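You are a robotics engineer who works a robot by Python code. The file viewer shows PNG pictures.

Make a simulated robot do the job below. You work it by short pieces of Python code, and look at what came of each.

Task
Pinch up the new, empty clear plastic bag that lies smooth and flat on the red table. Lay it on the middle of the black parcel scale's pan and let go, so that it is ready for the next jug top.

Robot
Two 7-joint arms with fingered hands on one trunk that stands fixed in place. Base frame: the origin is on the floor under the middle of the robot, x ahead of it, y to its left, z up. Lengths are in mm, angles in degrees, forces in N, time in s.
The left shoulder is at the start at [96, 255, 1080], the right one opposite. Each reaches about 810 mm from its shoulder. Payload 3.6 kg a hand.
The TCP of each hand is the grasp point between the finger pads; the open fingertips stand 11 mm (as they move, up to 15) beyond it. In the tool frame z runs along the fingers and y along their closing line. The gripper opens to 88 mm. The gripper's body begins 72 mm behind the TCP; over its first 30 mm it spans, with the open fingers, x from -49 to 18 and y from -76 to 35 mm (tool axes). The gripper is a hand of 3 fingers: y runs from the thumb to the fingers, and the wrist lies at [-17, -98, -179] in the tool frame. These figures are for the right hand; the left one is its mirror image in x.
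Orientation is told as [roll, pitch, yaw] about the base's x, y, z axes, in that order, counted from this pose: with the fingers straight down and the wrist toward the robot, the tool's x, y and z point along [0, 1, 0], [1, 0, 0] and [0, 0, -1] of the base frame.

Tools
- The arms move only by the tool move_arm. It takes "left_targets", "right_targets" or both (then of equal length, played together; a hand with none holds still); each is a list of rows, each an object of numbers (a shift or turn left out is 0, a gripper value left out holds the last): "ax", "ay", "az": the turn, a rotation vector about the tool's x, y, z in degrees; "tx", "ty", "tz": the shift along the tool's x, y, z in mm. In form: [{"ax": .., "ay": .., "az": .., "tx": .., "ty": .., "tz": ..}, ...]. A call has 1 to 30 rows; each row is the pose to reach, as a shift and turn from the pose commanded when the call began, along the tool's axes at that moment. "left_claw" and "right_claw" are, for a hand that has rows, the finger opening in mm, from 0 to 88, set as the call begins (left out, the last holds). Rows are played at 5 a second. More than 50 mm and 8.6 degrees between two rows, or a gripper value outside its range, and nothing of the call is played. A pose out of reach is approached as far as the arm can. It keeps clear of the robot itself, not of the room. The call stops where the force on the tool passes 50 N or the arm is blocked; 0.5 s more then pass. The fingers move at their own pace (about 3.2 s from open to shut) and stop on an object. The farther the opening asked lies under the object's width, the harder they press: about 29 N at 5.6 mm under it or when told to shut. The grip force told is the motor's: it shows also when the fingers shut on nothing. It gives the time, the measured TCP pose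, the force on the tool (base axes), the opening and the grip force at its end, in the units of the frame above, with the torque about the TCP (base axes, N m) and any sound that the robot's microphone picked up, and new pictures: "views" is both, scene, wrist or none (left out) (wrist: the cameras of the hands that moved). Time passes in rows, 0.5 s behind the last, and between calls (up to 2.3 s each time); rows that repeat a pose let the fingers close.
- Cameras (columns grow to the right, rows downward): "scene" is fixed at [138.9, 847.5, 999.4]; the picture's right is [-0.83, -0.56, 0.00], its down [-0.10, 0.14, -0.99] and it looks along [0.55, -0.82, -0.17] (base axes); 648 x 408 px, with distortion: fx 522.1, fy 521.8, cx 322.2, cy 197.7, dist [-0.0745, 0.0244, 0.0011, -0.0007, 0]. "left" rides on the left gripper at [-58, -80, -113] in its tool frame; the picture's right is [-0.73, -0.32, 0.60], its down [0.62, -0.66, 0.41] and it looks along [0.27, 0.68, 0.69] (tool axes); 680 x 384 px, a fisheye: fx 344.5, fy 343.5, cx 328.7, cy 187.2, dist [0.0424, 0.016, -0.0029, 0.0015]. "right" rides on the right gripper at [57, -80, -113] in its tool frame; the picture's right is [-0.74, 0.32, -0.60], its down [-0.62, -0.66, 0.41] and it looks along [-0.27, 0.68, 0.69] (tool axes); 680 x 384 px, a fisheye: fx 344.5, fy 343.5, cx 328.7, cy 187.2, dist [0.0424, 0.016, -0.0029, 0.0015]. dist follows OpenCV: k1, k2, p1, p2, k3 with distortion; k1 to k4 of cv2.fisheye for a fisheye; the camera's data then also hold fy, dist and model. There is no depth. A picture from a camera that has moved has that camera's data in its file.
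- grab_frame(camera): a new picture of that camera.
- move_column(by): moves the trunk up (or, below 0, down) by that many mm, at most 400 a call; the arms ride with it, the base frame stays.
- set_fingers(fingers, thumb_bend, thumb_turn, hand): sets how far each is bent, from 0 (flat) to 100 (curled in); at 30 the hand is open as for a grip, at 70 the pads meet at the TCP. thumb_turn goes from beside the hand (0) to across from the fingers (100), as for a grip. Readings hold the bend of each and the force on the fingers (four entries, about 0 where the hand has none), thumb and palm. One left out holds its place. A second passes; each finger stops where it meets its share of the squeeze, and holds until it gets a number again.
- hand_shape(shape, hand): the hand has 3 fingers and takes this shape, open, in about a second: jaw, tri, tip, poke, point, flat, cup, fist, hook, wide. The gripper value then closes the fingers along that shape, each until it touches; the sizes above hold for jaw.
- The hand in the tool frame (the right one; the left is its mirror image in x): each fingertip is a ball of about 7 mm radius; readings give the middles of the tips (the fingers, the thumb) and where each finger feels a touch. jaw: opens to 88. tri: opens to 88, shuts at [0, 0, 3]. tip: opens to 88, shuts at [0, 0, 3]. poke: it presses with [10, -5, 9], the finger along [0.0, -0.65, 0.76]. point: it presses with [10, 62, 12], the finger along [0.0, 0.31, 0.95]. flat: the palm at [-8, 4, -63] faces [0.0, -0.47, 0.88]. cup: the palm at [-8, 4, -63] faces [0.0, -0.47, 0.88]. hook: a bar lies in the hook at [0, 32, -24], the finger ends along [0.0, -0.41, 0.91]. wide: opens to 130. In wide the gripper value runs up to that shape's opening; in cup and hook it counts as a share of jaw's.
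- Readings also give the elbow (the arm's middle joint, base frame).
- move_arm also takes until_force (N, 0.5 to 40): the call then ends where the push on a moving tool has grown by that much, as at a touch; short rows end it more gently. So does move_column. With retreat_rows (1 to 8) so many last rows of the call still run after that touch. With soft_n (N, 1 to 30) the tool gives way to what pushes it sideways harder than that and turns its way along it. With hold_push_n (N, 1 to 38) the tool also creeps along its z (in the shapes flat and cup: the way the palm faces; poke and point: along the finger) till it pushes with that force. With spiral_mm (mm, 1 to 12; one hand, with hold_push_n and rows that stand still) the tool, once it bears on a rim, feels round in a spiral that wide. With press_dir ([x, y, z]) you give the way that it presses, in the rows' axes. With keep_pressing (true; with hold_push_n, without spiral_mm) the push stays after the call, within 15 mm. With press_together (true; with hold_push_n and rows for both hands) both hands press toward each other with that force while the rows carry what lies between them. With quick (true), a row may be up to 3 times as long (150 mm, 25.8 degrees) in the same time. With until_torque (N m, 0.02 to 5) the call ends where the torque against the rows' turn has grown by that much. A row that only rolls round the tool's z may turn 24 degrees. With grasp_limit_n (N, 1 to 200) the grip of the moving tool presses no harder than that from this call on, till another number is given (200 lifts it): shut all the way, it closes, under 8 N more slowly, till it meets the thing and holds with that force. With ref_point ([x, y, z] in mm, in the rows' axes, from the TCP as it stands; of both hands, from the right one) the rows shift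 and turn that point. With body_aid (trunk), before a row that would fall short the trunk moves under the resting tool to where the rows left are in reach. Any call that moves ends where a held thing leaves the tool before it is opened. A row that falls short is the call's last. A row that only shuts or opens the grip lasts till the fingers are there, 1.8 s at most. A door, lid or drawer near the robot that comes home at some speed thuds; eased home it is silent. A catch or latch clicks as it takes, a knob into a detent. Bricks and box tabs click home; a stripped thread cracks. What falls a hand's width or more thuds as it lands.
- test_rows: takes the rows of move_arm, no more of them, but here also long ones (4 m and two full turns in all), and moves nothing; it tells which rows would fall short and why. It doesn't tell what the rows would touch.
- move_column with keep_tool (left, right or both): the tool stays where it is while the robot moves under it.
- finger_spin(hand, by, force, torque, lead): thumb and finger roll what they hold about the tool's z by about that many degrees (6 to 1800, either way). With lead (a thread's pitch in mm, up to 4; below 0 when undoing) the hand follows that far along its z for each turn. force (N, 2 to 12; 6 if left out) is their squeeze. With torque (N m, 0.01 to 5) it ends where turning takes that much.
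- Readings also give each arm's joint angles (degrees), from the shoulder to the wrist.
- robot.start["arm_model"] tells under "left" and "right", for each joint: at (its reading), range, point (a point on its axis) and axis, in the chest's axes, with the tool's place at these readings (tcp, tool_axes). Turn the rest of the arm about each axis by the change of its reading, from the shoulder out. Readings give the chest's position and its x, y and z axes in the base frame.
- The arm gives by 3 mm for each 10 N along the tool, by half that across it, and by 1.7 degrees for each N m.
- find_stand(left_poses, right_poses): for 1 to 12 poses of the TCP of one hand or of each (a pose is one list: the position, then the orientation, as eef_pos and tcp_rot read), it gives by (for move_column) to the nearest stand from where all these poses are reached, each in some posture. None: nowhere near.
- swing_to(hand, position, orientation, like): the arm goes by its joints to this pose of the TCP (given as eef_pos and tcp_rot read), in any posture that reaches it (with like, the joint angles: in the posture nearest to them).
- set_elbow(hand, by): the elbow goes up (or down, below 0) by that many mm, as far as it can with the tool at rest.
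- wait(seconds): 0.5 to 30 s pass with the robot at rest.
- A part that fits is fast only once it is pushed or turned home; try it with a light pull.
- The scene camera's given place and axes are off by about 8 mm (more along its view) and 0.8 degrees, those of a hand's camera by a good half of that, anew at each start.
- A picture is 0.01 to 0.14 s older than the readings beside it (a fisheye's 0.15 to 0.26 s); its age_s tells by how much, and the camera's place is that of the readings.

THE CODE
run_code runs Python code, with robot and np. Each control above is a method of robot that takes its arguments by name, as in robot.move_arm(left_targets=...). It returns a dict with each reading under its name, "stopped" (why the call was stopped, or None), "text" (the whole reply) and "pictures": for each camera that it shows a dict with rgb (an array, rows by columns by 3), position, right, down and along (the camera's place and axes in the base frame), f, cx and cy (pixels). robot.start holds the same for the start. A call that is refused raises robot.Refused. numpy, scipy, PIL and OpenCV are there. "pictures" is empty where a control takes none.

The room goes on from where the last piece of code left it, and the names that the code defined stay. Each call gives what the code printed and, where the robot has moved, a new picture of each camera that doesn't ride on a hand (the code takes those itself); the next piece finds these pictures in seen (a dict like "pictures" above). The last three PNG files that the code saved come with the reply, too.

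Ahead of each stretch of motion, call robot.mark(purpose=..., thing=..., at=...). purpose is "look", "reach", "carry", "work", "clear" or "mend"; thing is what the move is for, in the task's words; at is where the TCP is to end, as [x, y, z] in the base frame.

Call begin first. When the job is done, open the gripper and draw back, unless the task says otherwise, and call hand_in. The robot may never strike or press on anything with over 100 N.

Request:
begin()

```text
The code runs in /workdir/runs/start0.
t: 0.0
left_eef_pos: [353.6, 450.3, 977.1]
left_tcp_rot: [0.0, 0.1, 0.0]
left_force: [-0.1, 0.6, 0.2]
left_moment: [0.03, 0.01, -0.03]
left_finger_gap: 87.8
left_finger_force: 0.2
left_shape: jaw
left_bend: [30.0, 30.0, 97.0]
left_finger forces: [0.0, 0.0, 0.0, 0.0, 0.0, 0.0]
left_fingertips: [[-10.1, 51.3, 3.0], [9.7, 51.0, 3.2], [0.0, -51.5, 1.1]]
left_joint angles: [-3.8, 58.7, 57.7, 137.3, 78.0, -104.3, 19.9]
left_elbow: [76.5, 533.9, 938.8]
right_eef_pos: [411.3, 47.6, 995.3]
right_tcp_rot: [-0.1, 0.1, 0.0]
right_force: [0.4, -0.1, 0.5]
right_moment: [-0.01, 0.02, 0.01]
right_finger_gap: 87.6
right_finger_force: 0.0
right_shape: jaw
right_bend: [30.0, 30.0, 97.0]
right_finger forces: [0.1, 0.0, 0.0, 0.0, 0.1, 0.1]
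right_fingertips: [[9.9, 50.8, 2.6], [-10.2, 50.9, 2.9], [-1.2, -50.6, 0.8]]
right_joint angles: [105.2, 1.6, -74.4, 116.0, 63.7, -115.5, 103.7]
right_elbow: [405.9, -235.4, 1110.5]
trunk travel left (down, up): [-225.0, 532.0]
chest position: [79.5, 1.8, 1082.8]
chest axes: [[0.9797, -0.0003, -0.2006], [0.0, 1.0, -0.0014], [0.2006, 0.0014, 0.9797]]
at 0 s; pictures: scene
```

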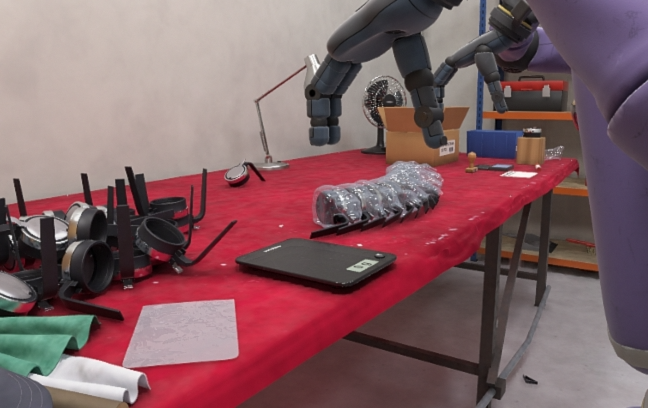

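```python
from PIL import Image
import cv2
print(robot.start.keys())
P={}
for c in ['scene','left','right']:
    r=robot.grab_frame(camera=c)
    p=r['pictures'][c]; P[c]=p
    print(c,{k:v for k,v in p.items() if k!='rgb'})
    im=Image.fromarray(p['rgb']); im.resize((im.width*2,im.height*2),Image.LANCZOS).save(c+'0.png')
print(robot.start['arm_model'])
```

```text
dict_keys(['stopped', 'text', 't', 'left_eef_pos', 'left_tcp_rot', 'left_force', 'left_moment', 'left_finger_gap', 'left_finger_force', 'left_shape', 'left_bend', 'left_finger forces', 'left_fingertips', 'left_joint angles', 'left_elbow', 'right_eef_pos', 'right_tcp_rot', 'right_force', 'right_moment', 'right_finger_gap', 'right_finger_force', 'right_shape', 'right_bend', 'right_finger forces', 'right_fingertips', 'right_joint angles', 'right_elbow', 'trunk travel left (down, up)', 'chest position', 'chest axes', 'pictures', 'arm_model'])
scene {'position': array([138.9, 847.5, 999.4]), 'right': array([-0.8276, -0.5614,  0.    ]), 'down': array([-0.0958,  0.1412, -0.9853]), 'along': array([ 0.5531, -0.8154, -0.1707]), 'f': 522.1, 'cx': 322.2, 'cy': 197.7, 'fy': 521.8, 'dist': array([-0.0745,  0.0244,  0.0011, -0.0007,  0.    ]), 'model': 'radial', 'age_s': 0.117}
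left {'position': array([ 274. ,  392.1, 1090.6]), 'right': array([-0.3178, -0.7356, -0.5983]), 'down': array([-0.6658,  0.6223, -0.4115]), 'along': array([ 0.675 ,  0.2675, -0.6876]), 'f': 344.5, 'cx': 328.7, 'cy': 187.2, 'fy': 343.5, 'dist': array([ 0.0424,  0.016 , -0.0029,  0.0015]), 'model': 'fisheye', 'age_s': 0.188}
right {'position': array([ 333. ,  104.6, 1106.6]), 'right': array([ 0.318 , -0.7342,  0.5999]), 'down': array([-0.666 , -0.6233, -0.4098]), 'along': array([ 0.6748, -0.2693, -0.6871]), 'f': 344.5, 'cx': 328.7, 'cy': 187.2, 'fy': 343.5, 'dist': array([ 0.0424,  0.016 , -0.0029,  0.0015]), 'model': 'fisheye', 'age_s': 0.176}
{'left': {'at': [-3.76, 58.67, 57.72, 137.33, 78.0, -104.32, 19.91], 'range': [[-66.0, 170.0], [-23.0, 147.0], [-147.0, 147.0], [2.0, 144.0], [-164.0, 164.0], [-115.0, 115.0], [-172.0, 172.0]], 'point': [[16.3, 185.0, 0.6], [16.3, 253.1, 0.7], [13.3, 333.1, -47.7], [23.0, 532.6, -140.7], [73.0, 528.4, -58.1], [154.4, 463.5, 107.8], [195.8, 463.6, 71.4]], 'axis': [[0.0003, -1.0, -0.0014], [0.9981, 0.0004, -0.0624], [0.0327, -0.8549, 0.5177], [0.8155, -0.2767, -0.5084], [-0.4157, 0.3312, -0.8471], [-0.2244, -0.9399, -0.2574], [-0.7512, -0.0014, 0.6601]], 'slides': [False, False, False, False, False, False, False], 'tcp': [286.5, 447.1, -47.7], 'tool_axes': [[-0.0004, 1.0, 0.0017], [0.9793, 0.0001, 0.2026], [0.2026, 0.0017, -0.9793]]}, 'right': {'at': [105.22, 1.56, -74.36, 116.04, 63.66, -115.49, 103.73], 'range': [[-66.0, 170.0], [-23.0, 147.0], [-147.0, 147.0], [2.0, 144.0], [-164.0, 164.0], [-115.0, 115.0], [-172.0, 172.0]], 'point': [[16.5, -188.1, 0.1], [16.5, -256.2, 0.0], [106.7, -258.7, 24.9], [315.8, -236.6, 90.7], [297.6, -144.2, 112.5], [206.6, 27.4, 136.9], [247.9, 27.5, 100.6]], 'axis': [[0.0003, -1.0, -0.0014], [0.2655,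 0.0014, -0.9641], [0.9638, -0.0273, 0.2654], [-0.2627, -0.2709, 0.9261], [-0.4649, 0.8766, 0.1245], [0.6411, 0.2363, 0.7301], [0.7512, 0.0013, -0.6601]], 'slides': [False, False, False, False, False, False, False], 'tcp': [338.6, 44.5, -18.5], 'tool_axes': [[-0.0003, 1.0, 0.0017], [0.9792, -0.0001, 0.2027], [0.2027, 0.0017, -0.9792]]}}
at 0 s; pictures: scene0.png, left0.png, right0.png
```

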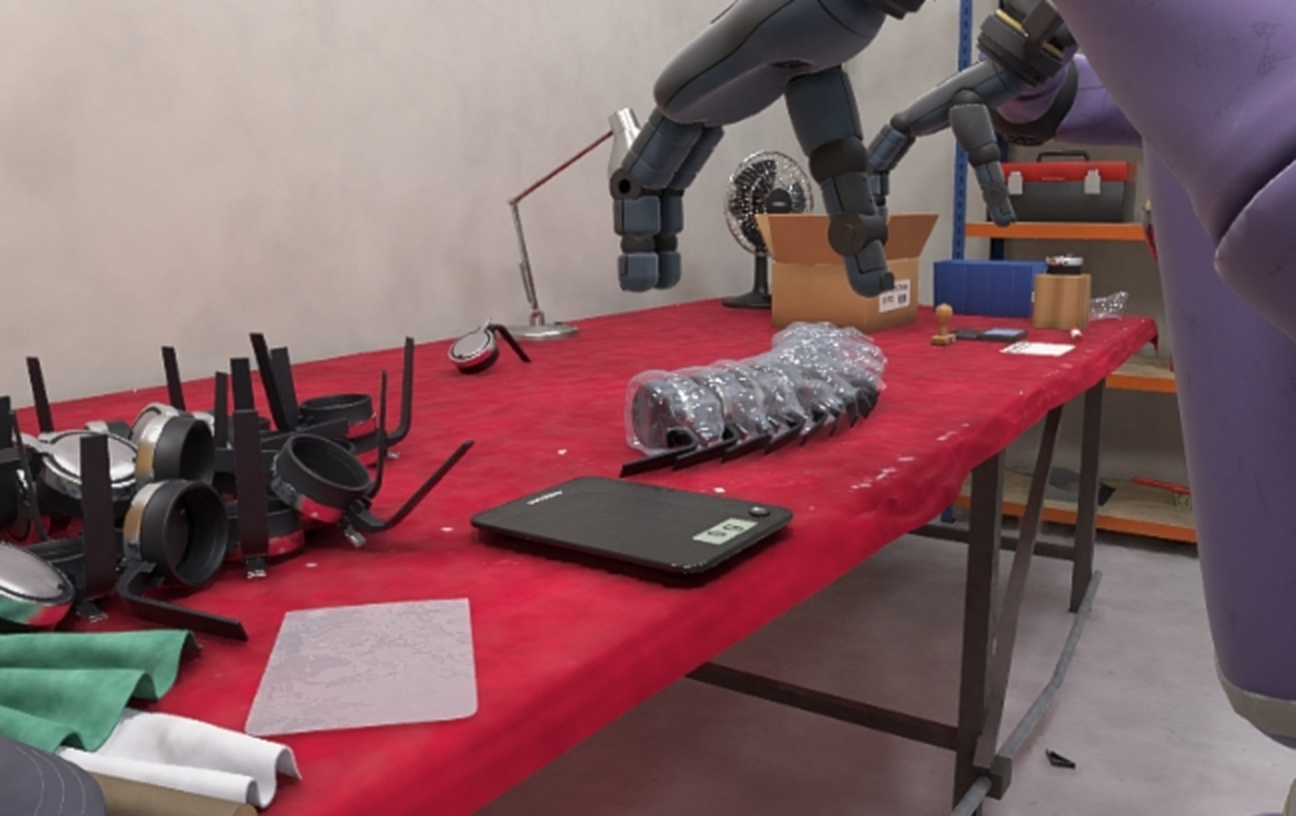

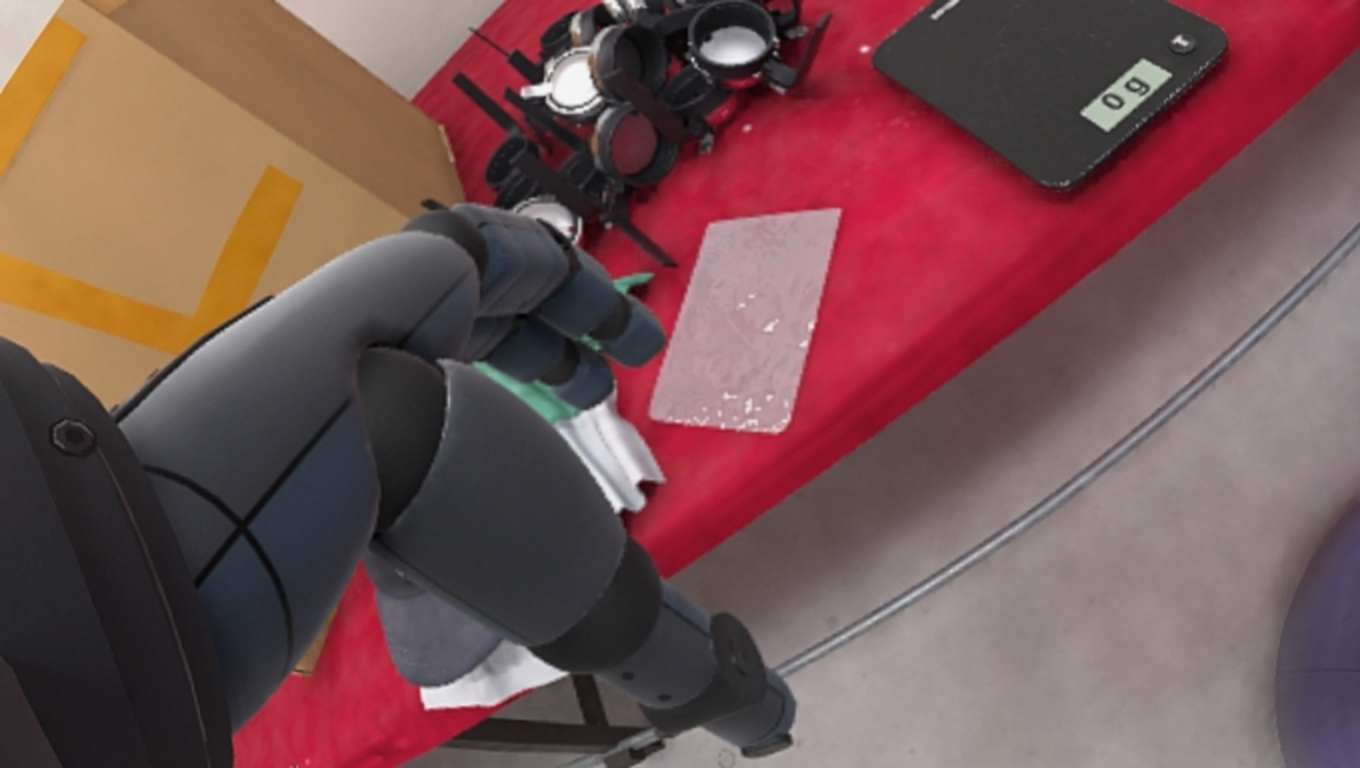

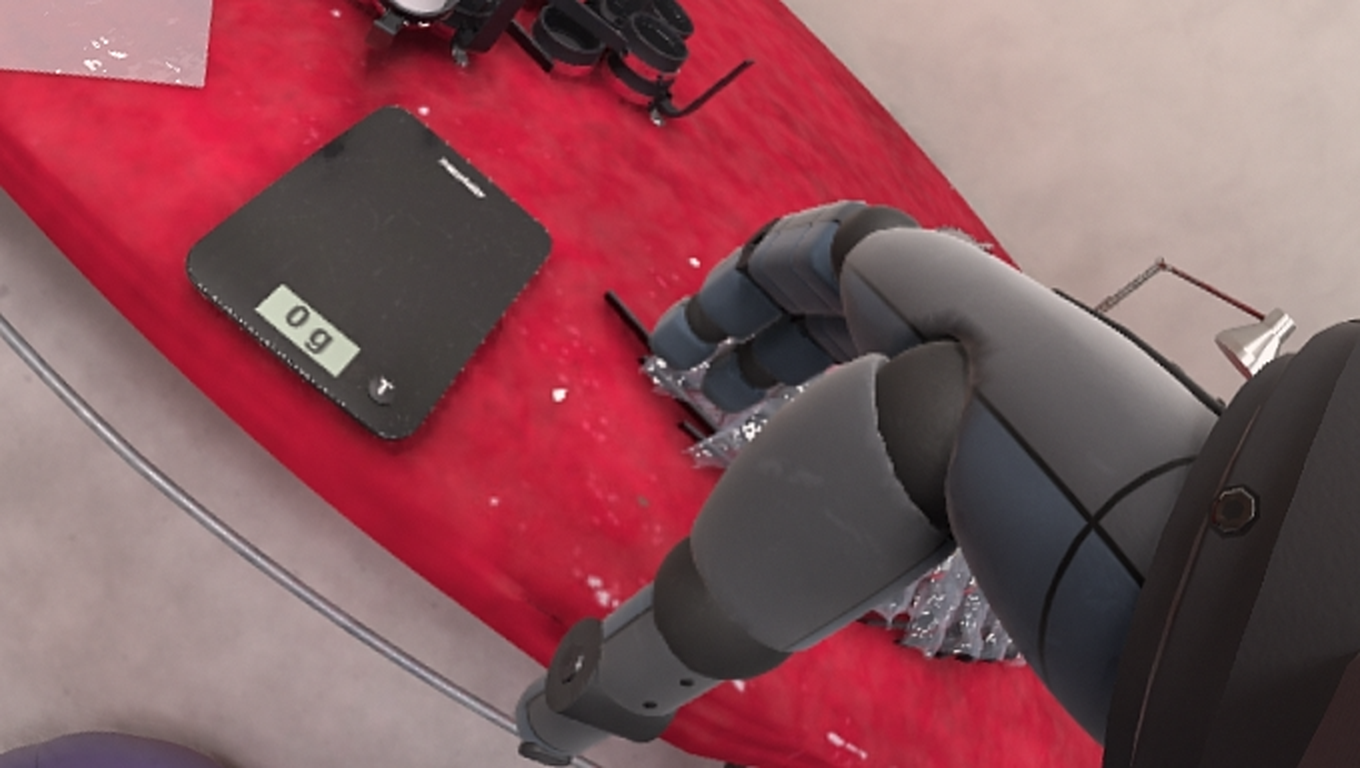

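```python
def ray(p,uv,s=2):
    u=(uv[0]+.5)/s-.5; v=(uv[1]+.5)/s-.5
    K=np.array([[p['f'],0,p['cx']],[0,p['fy'],p['cy']],[0,0,1.]])
    pt=np.array([[[u,v]]],float)
    if p['model']=='fisheye': n=cv2.fisheye.undistortPoints(pt,K,np.array(p['dist'],float))[0,0]
    else: n=cv2.undistortPoints(pt,K,np.array(p['dist'],float))[0,0]
    d=n[0]*p['right']+n[1]*p['down']+p['along']
    return np.array(p['position'],float),d/np.linalg.norm(d)
def tri(rs):
    A=np.zeros((3,3));b=np.zeros(3)
    for o,d in rs:
        M=np.eye(3)-np.outer(d,d);A+=M;b+=M@o
    x=np.linalg.solve(A,b)
    return x,[round(float(np.linalg.norm(np.cross(x-o,d))),1) for o,d in rs]
def onz(p,uv,z,s=2):
    o,d=ray(p,uv,s); return o+d*(z-o[2])/d[2]
def proj(p,X):
    X=np.atleast_2d(X)-p['position']
    c=np.stack([X@p['right'],X@p['down'],X@p['along']],1)
    K=np.array([[p['f'],0,p['cx']],[0,p['fy'],p['cy']],[0,0,1.]])
    if p['model']=='fisheye': return cv2.fisheye.projectPoints(c[None],np.zeros(3),np.zeros(3),K,np.array(p['dist'],float))[0][0]
    return cv2.projectPoints(c,np.zeros(3),np.zeros(3),K,np.array(p['dist'],float))[0][:,0]
np.set_printoptions(precision=1,suppress=True)
pts={'A':dict(scene=(287,612),left=(709,222)),'B':dict(scene=(468,598),left=(842,208),right=(204,87)),'C':dict(scene=(478,715),left=(786,434)),'D':dict(scene=(245,737),left=(648,418)),
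'btn':dict(scene=(759,511),left=(1182,43),right=(383,387)),'spot':dict(scene=(446,529),left=(864,49),right=(424,111)),'spot2':dict(scene=(311,565),left=(747,128),right=(336,13)),'spot3':dict(scene=(719,490),right=(559,395)),'spot4':dict(scene=(562,452),right=(695,262)),
'disp1':dict(scene=(693,539),left=(1081,113),right=(283,285)),'disp2':dict(scene=(718,545),left=(1106,133),right=(256,310)),'disp3':dict(scene=(757,523),left=(1172,76),right=(336,377)),'disp4':dict(scene=(731,518),left=(1144,58),right=(361,351))}
for k,v in pts.items():
    print(k,*tri([ray(P[c],uv) for c,uv in v.items()]))
    if len(v)==3: print('   LR',*tri([ray(P[c],v[c]) for c in ['left','right']]))
```

```text
A [717.4 431.1 735. ] [1.5, 1.5]
B [625.7 348.4 738.9] [0.6, 1.6, 1.1]
   LR [624.8 348.1 740.3] [1.3, 1.3]
C [507.  468.5 736.6] [2.6, 2.6]
D [595.  551.7 732.6] [2.3, 2.3]
btn [525.2 114.6 761.2] [1.6, 1.4, 1.1]
   LR [527.4 114.2 758.7] [0.3, 0.3]
spot [756.7 235.6 736.2] [1.5, 2.1, 2.8]
   LR [752.7 235.1 738.8] [2.1, 2.1]
spot2 [782.6 356.4 733.8] [1.4, 3.1, 2.8]
   LR [775.9 354.4 738.7] [2.1, 2.1]
spot3 [614.6  21.  744.4] [0.7, 0.7]
spot4 [836.5 -23.2 742.2] [3.0, 3.0]
disp1 [538.  197.  757.2] [1.7, 1.7, 0.6]
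   LR [540.1 197.2 755.3] [0.5, 0.5]
disp2 [515.4 198.1 756.1] [1.7, 2.2, 1.0]
   LR [518.1 198.2 752.6] [0.6, 0.6]
disp3 [513.7 138.9 758.4] [1.4, 1.9, 1.0]
   LR [516.2 138.4 754.8] [0.1, 0.1]
disp4 [537.4 137.8 758.6] [0.9, 1.5, 0.7]
   LR [539.2 137.4 756.2] [0.6, 0.6]
at 0 s; pictures: none, as the robot has not moved
```

```python
from PIL import ImageDraw
def ortho(p,z,xr=(400,850),yr=(0,650),s=2,name=None):
    xs=np.arange(xr[1],xr[0],-1/s); ys=np.arange(yr[1],yr[0],-1/s)
    Y,X=np.meshgrid(ys,xs)
    uv=proj(p,np.stack([X.ravel(),Y.ravel(),np.full(X.size,z)],1)).astype(np.float32).reshape(*X.shape,2)
    im=Image.fromarray(cv2.remap(p['rgb'],uv[...,0],uv[...,1],cv2.INTER_CUBIC))
    d=ImageDraw.Draw(im)
    for x in range(int(np.ceil(xr[0]/50))*50,xr[1],50):
        d.line([(0,(xr[1]-x)*s),(im.width,(xr[1]-x)*s)],fill=(0,200,255),width=1); d.text((2,(xr[1]-x)*s),str(x),fill=(255,255,0))
    for y in range(int(np.ceil(yr[0]/50))*50,yr[1],50):
        d.line([((yr[1]-y)*s,0),((yr[1]-y)*s,im.height)],fill=(0,200,255),width=1); d.text(((yr[1]-y)*s+2,2),str(y),fill=(255,255,0))
    if name: im.save(name)
    return im
ortho(P['left'],738,name='oL.png');ortho(P['right'],756,name='oR.png');ortho(P['scene'],757,name='oS.png')
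```

```text
at 0 s; pictures: oL.png, oR.png, oS.png
```

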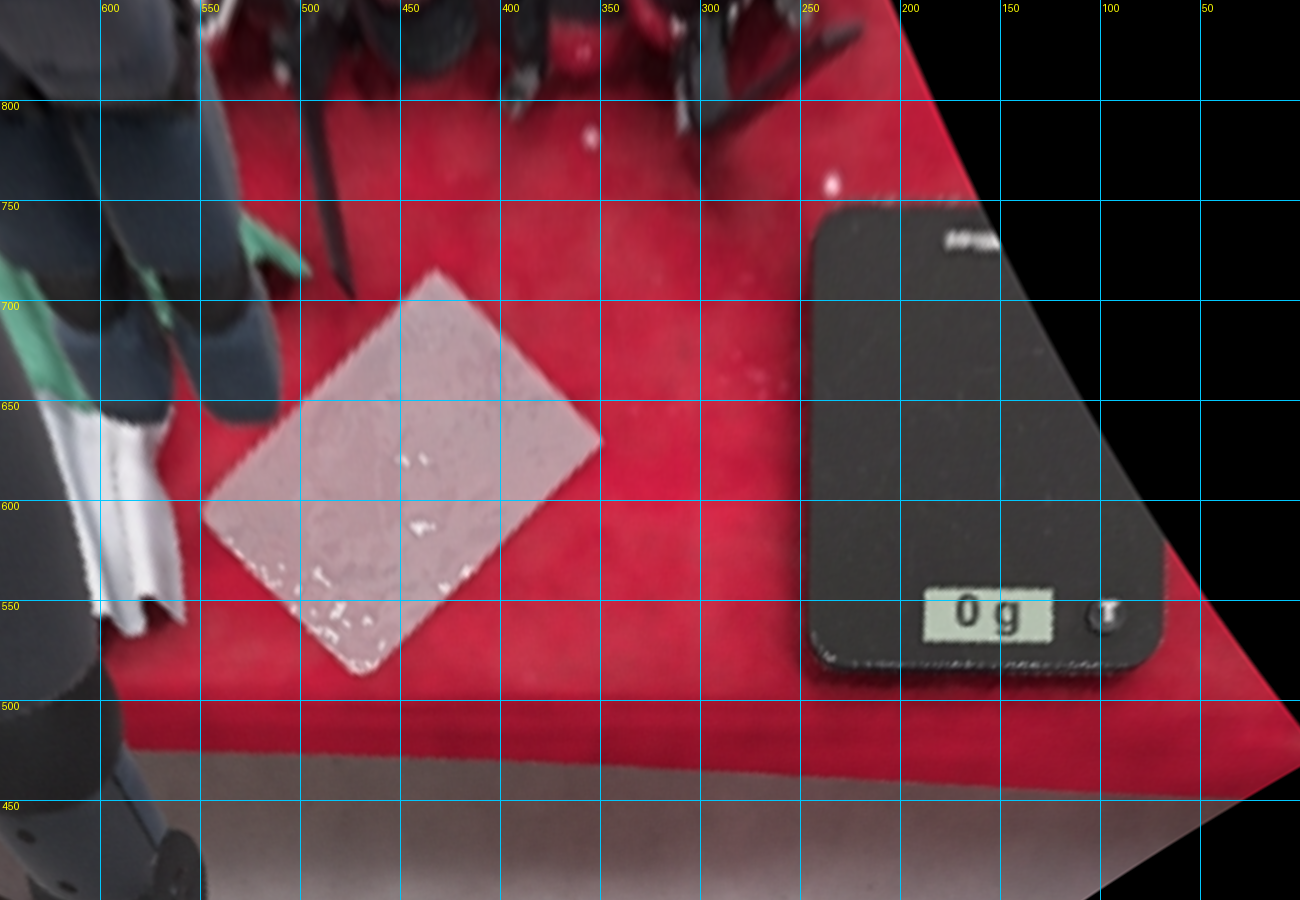

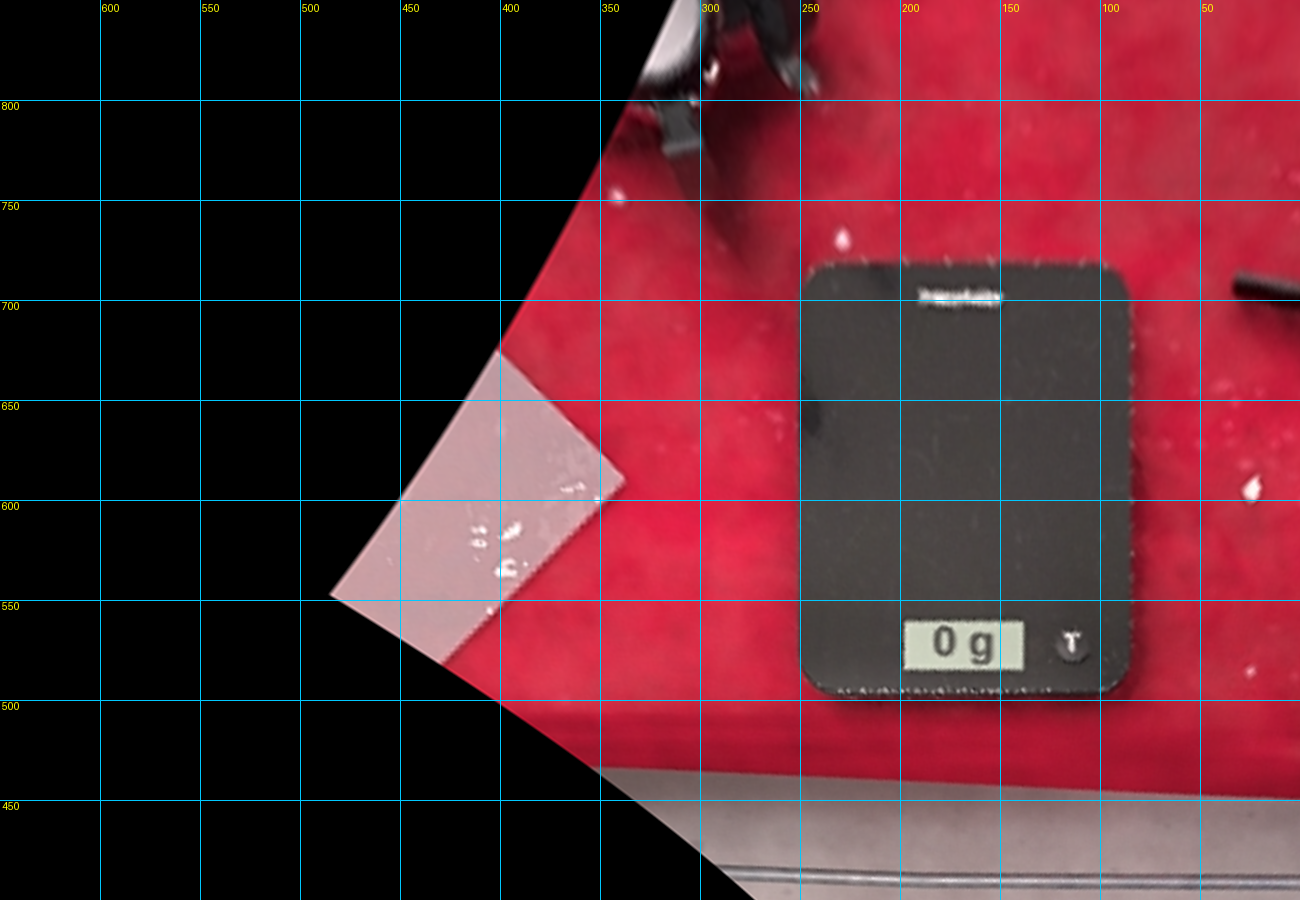

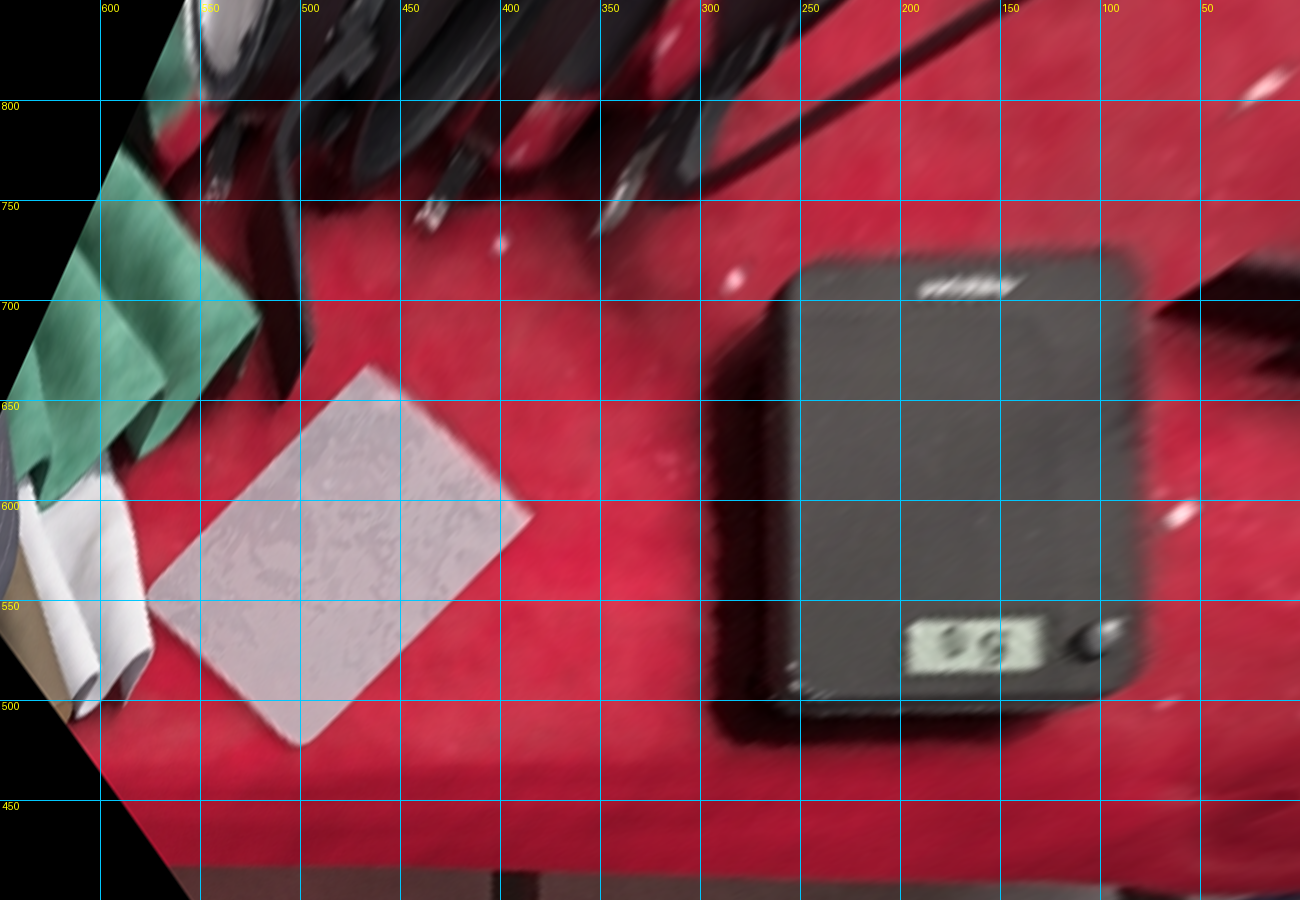

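```python
from scipy.spatial.transform import Rotation as Ro, Slerp
R0=np.array([[0,1,0],[1,0,0],[0,0,-1.]]).T
def Rm(rpy): return Ro.from_euler('xyz',rpy,degrees=True).as_matrix()@R0
def rows_from(p0,rpy0,poses):
    R=Rm(rpy0);out=[]
    for p,rpy in poses:
        t=R.T@(np.array(p,float)-p0); a=Ro.from_matrix(R.T@Rm(rpy)).as_rotvec(degrees=True)
        out.append(dict(tx=float(t[0]),ty=float(t[1]),tz=float(t[2]),ax=float(a[0]),ay=float(a[1]),az=float(a[2])))
    return out
def show(r):
    for k in ['stopped','t','left_eef_pos','left_tcp_rot','left_force','left_moment','left_finger_gap','left_finger_force','left_bend','left_finger forces','left_fingertips','left_joint angles','left_elbow']: print(k,r.get(k))
def sv(p,name,s=2,box=None):
    im=Image.fromarray(p['rgb'])
    if box: im=im.crop(box)
    im.resize((im.width*s,im.height*s),Image.LANCZOS).save(name)
def bez(ps,u):
    ps=[np.array(p,float) for p in ps]
    while len(ps)>1: ps=[a*(1-u)+b*u for a,b in zip(ps,ps[1:])]
    return ps[0]
p0=np.array(robot.start['left_eef_pos']);r0=robot.start['left_tcp_rot']
N=14
us=[(1-np.cos(np.pi*i/N))/2 for i in range(1,N+1)]
app=[(bez([p0,[600,450,900],[611,450,772]],u),[0,0,-45*u]) for u in us]
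print([np.linalg.norm(a[0]-b[0]).round() for a,b in zip(app,app[1:])])
rows=rows_from(p0,r0,app)
print(robot.test_rows(left_targets=rows)['text'])
print(robot.test_rows(left_targets=rows_from(p0,r0,app+[([611,450,745],[0,0,-45]),([611,450,860],[0,0,-45]),([620,300,870],[0,0,-20]),([622,168,860],[0,0,0]),([622,168,768],[0,0,0]),([560,260,900],[0,0,0])]))['text'])
```

```text
[np.float64(19.0), np.float64(29.0), np.float64(36.0), np.float64(40.0), np.float64(41.0), np.float64(39.0), np.float64(35.0), np.float64(30.0), np.float64(25.0), np.float64(20.0), np.float64(15.0), np.float64(9.0), np.float64(3.0)]
every row is in reach
left fingertips at the last pose, as now bent (base frame): [[640.0, 405.0, 770.0], [654.0, 420.0, 770.0], [574.0, 485.0, 772.0]]
every row is in reach
left fingertips at the last pose, as now bent (base frame): [[610.0, 249.0, 898.0], [610.0, 269.0, 898.0], [508.0, 259.0, 900.0]]
at 0 s; pictures: scene
```

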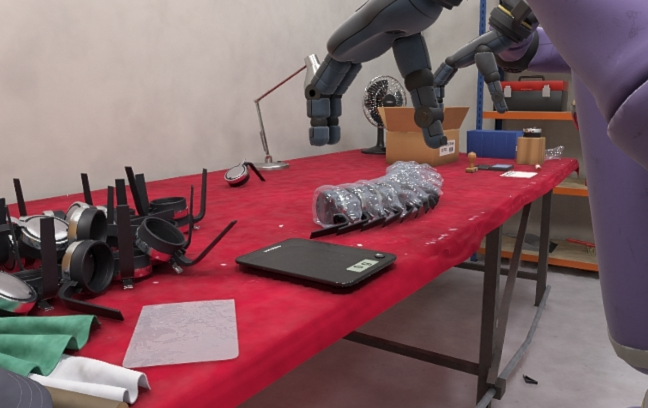

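```python
robot.mark(purpose='reach',thing='clear plastic bag',at=[611,450,752])
r=robot.move_arm(left_targets=rows,left_claw=52,views='both');show(r)
sv(r['pictures']['left'],'l.png');sv(r['pictures']['scene'],'s.png',4,(80,200,330,400))
H=r['pictures']['left']
```

```text
stopped None
t 4.4
left_eef_pos [610.3, 449.6, 772.4]
left_tcp_rot [0.0, 0.0, -44.8]
left_force [-0.3, -0.6, -0.2]
left_moment [0.01, -0.01, 0.01]
left_finger_gap 50.9
left_finger_force 0.1
left_bend [47.0, 47.0, 100.0]
left_finger forces [0.0, 0.0, 0.1, 0.0, 0.1, 0.1]
left_fingertips [[-10.4, 32.7, 3.2], [9.3, 33.0, 4.4], [-0.1, -33.7, 3.8]]
left_joint angles [52.7, 44.6, -17.5, 62.0, 75.0, -76.8, -54.1]
left_elbow [266.6, 466.1, 927.9]
at 4 s; pictures: scene, l.png, s.png
```

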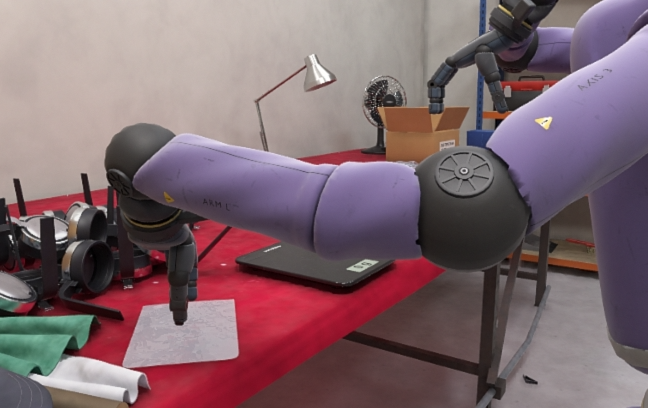

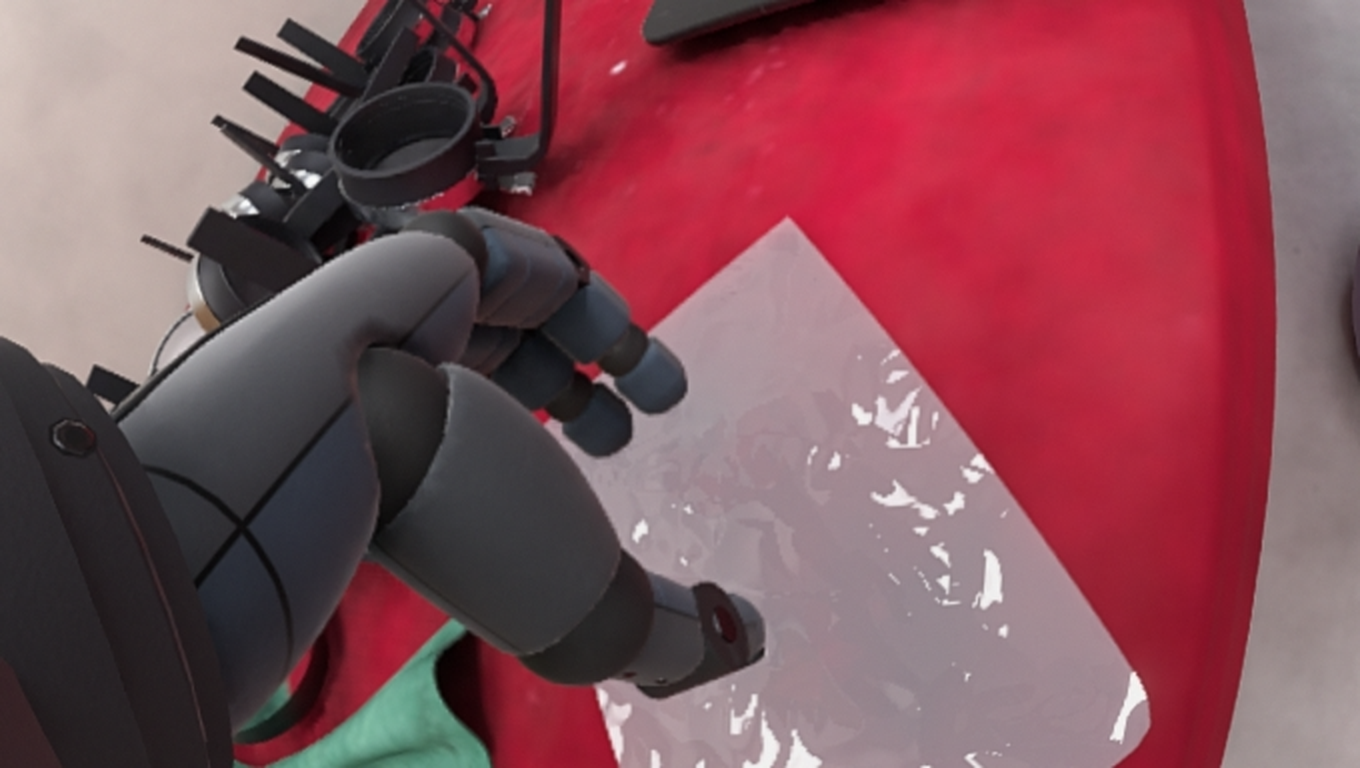

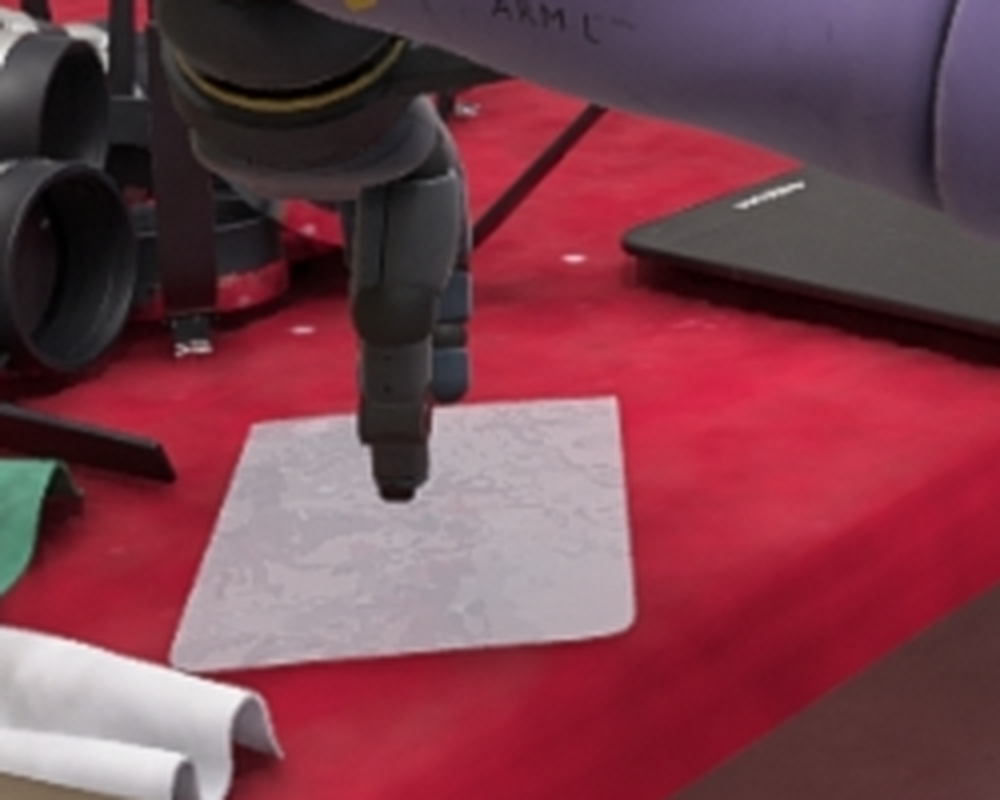

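```python
print(tri([ray(H,(788,216)),ray(P['left'],(842,208)),ray(P['right'],(204,87))]))
r=robot.move_arm(left_targets=[dict(tz=z) for z in [5,10,14,17,19,21,23,25,27,29,31,33]],until_force=4,views='both');show(r)
print(r['text'])
sv(r['pictures']['left'],'l.png');sv(r['pictures']['scene'],'s.png',4,(80,200,330,400))
```

```text
(array([624.4, 348.1, 740.1]), [0.9, 1.7, 0.9])
stopped stopped in row 9 (left hand): the force on the tool changed by as much as was asked; the commanded pose now lies on the row's line, as far along as the tool got
t 6.7
left_eef_pos [608.9, 449.7, 752.3]
left_tcp_rot [0.0, -0.1, -44.8]
left_force [-0.6, 0.7, 1.2]
left_moment [-0.02, -0.04, -0.01]
left_finger_gap 51.6
left_finger_force 0.1
left_bend [46.0, 47.0, 100.0]
left_finger forces [0.0, 0.2, 0.0, 0.0, 0.0, 0.1]
left_fingertips [[-10.4, 32.7, 3.2], [9.3, 33.0, 4.4], [-0.5, -33.4, 1.6]]
left_joint angles [51.6, 43.4, -17.5, 59.8, 74.8, -74.8, -56.3]
left_elbow [268.2, 464.3, 920.2]
t: 6.7
left_eef_pos: [608.9, 449.7, 752.3]
left_tcp_rot: [0.0, -0.1, -44.8]
left_force: [-0.6, 0.7, 1.2]
left_moment: [-0.02, -0.04, -0.01]
left_finger_gap: 51.6
left_finger_force: 0.1
left_shape: jaw
left_bend: [46.0, 47.0, 100.0]
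left_finger forces: [0.0, 0.2, 0.0, 0.0, 0.0, 0.1]
left_fingertips: [[-10.4, 32.7, 3.2], [9.3, 33.0, 4.4], [-0.5, -33.4, 1.6]]
left_joint angles: [51.6, 43.4, -17.5, 59.8, 74.8, -74.8, -56.3]
left_elbow: [268.2, 464.3, 920.2]
right_eef_pos: [410.3, 46.8, 994.6]
right_tcp_rot: [-0.1, 0.1, 0.0]
right_force: [-1.2, 0.0, 0.5]
right_moment: [0.0, -0.02, 0.0]
right_finger_gap: 87.6
right_finger_force: 0.1
right_shape: jaw
right_bend: [30.0, 30.0, 97.0]
right_finger forces: [0.0, 0.0, 0.0, 0.0, 0.0, 0.0]
right_fingertips: [[9.9, 50.8, 2.6], [-10.2, 50.9, 2.9], [-1.2, -50.6, 0.8]]
right_joint angles: [105.1, 1.5, -74.4, 116.1, 63.7, -115.6, 103.9]
right_elbow: [408.2, -232.3, 1108.5]
left joints allow a turn about the tool's z of: [30.0, -180.0]
trunk travel left (down, up): [-226.0, 531.0]
chest position: [80.0, 0.7, 1083.9]
chest axes: [[0.9796, -0.0003, -0.2008], [0.0, 1.0, -0.0013], [0.2008, 0.0013, 0.9796]]
stopped in row 9 (left hand): the force on the tool changed by as much as was asked; the commanded pose now lies on the row's line, as far along as the tool got
at 7 s; pictures: scene, l.png, s.png
```

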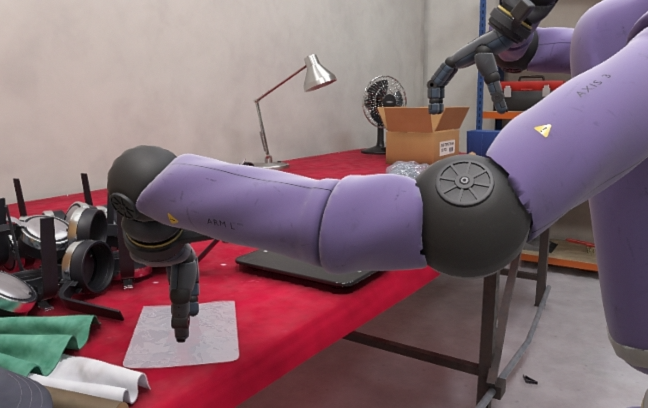

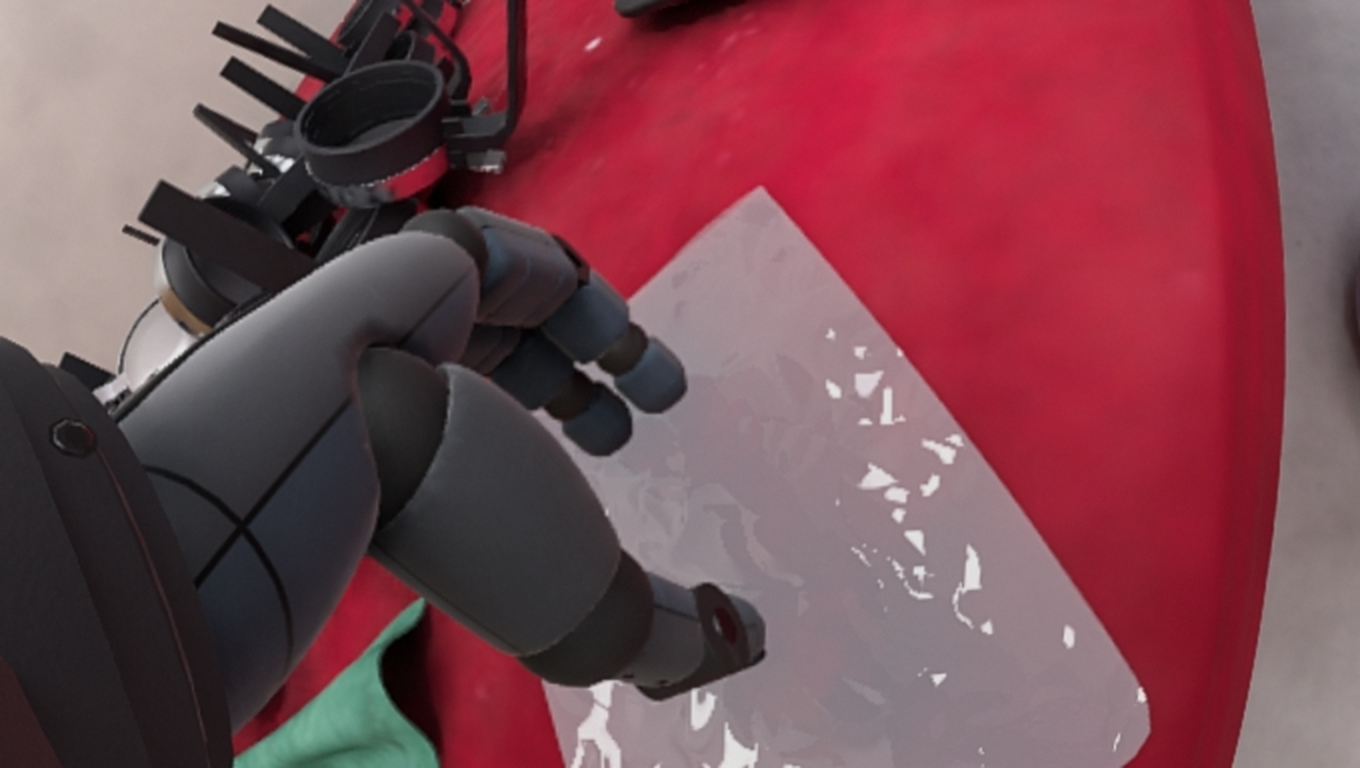

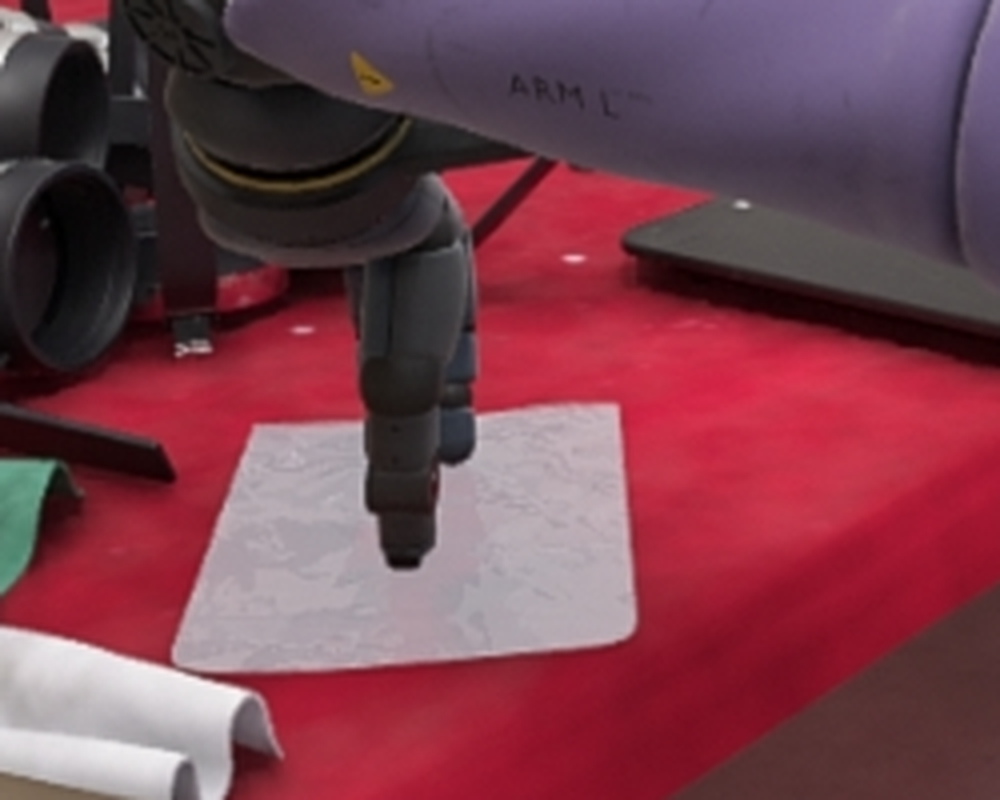

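```python
robot.mark(purpose='work',thing='clear plastic bag (pinch it up)',at=[609,450,750])
r=robot.move_arm(left_targets=[dict(tz=0)]*3,hold_push_n=8,views='both');show(r)
print([l for l in r['text'].split('\n') if 'touch' in l or 'push' in l])
sv(r['pictures']['left'],'l.png');sv(r['pictures']['scene'],'s.png',4,(80,200,330,400))
```

```text
stopped None
t 7.5
left_eef_pos [609.3, 449.8, 752.0]
left_tcp_rot [0.0, -0.4, -44.9]
left_force [-1.1, 0.1, 8.4]
left_moment [-0.03, 0.02, 0.0]
left_finger_gap 51.5
left_finger_force 0.1
left_bend [46.0, 47.0, 99.0]
left_finger forces [0.0, 0.1, 0.0, 0.1, 0.1, 0.0]
left_fingertips [[-10.2, 32.8, 2.4], [9.9, 32.8, 3.3], [-0.5, -33.4, 1.6]]
left_joint angles [51.6, 43.3, -17.5, 59.4, 74.8, -74.6, -56.7]
left_elbow [267.5, 462.5, 921.9]
[]
at 8 s; pictures: scene, l.png, s.png
```

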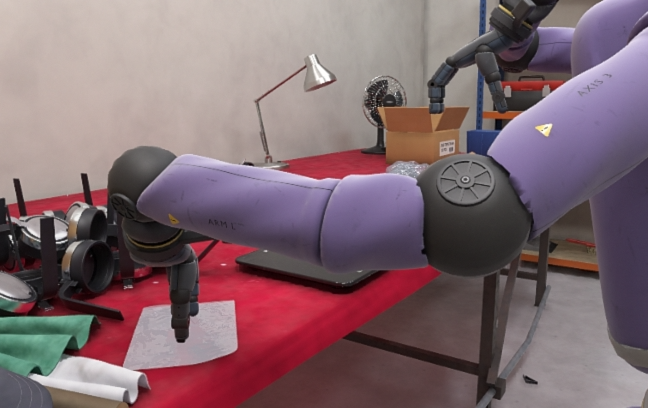

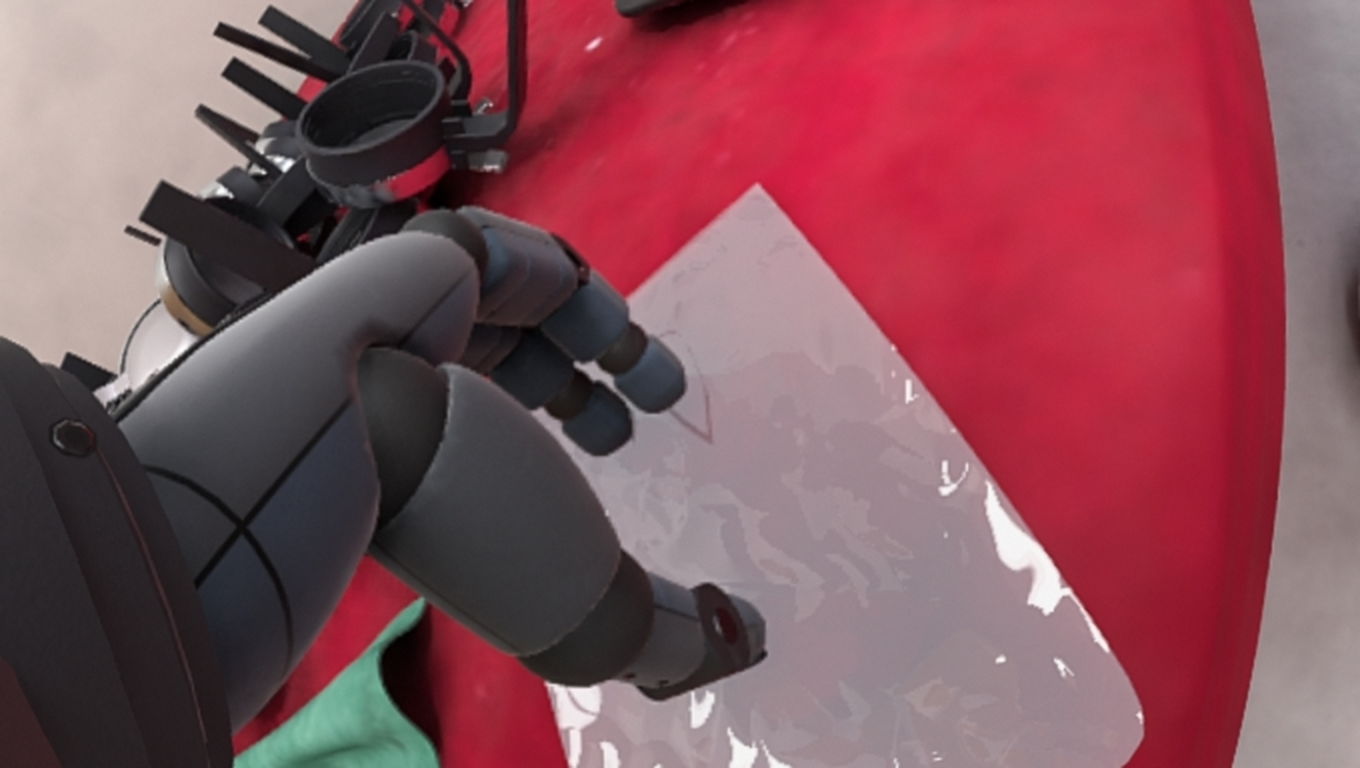

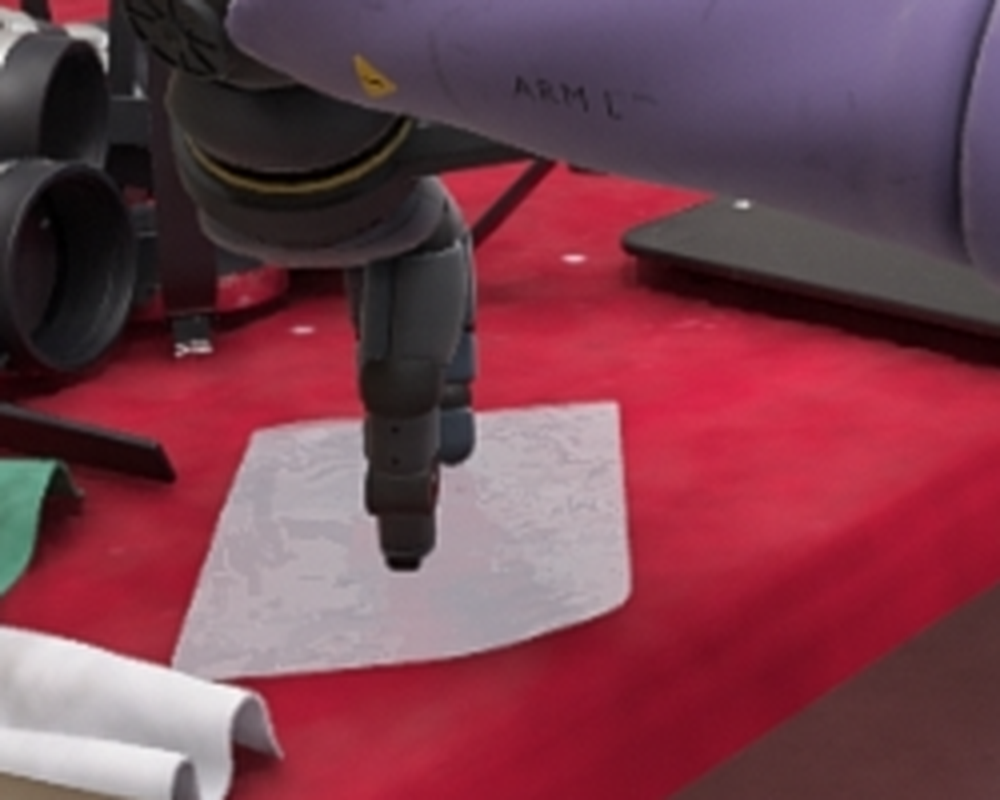

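```python
r=robot.move_arm(left_targets=[dict(tz=0)]*10,left_claw=0,hold_push_n=7,views='both');show(r)
print([l for l in r['text'].split('\n') if 'touch' in l or 'push' in l])
sv(r['pictures']['left'],'l.png');sv(r['pictures']['scene'],'s.png',4,(80,200,330,400))
```

```text
stopped None
t 12.6
left_eef_pos [610.5, 449.7, 750.7]
left_tcp_rot [0.1, 0.1, -44.8]
left_force [-1.2, 1.8, 7.1]
left_moment [0.08, 0.11, 0.02]
left_finger_gap 0.0
left_finger_force 29.1
left_bend [76.0, 62.0, 100.0]
left_finger forces [0.1, 0.1, 0.0, 0.0, 4.6, 0.1]
left_fingertips [[-9.9, -4.7, 0.6], [9.9, -5.5, 1.4], [1.1, -15.4, 0.2]]
left_joint angles [51.9, 43.2, -17.6, 59.0, 74.5, -74.7, -56.8]
left_elbow [267.5, 460.6, 922.0]
['left_touch: [-, -, [-1.6, -16.4, 8.1]]']
at 13 s; pictures: scene, l.png, s.png
```

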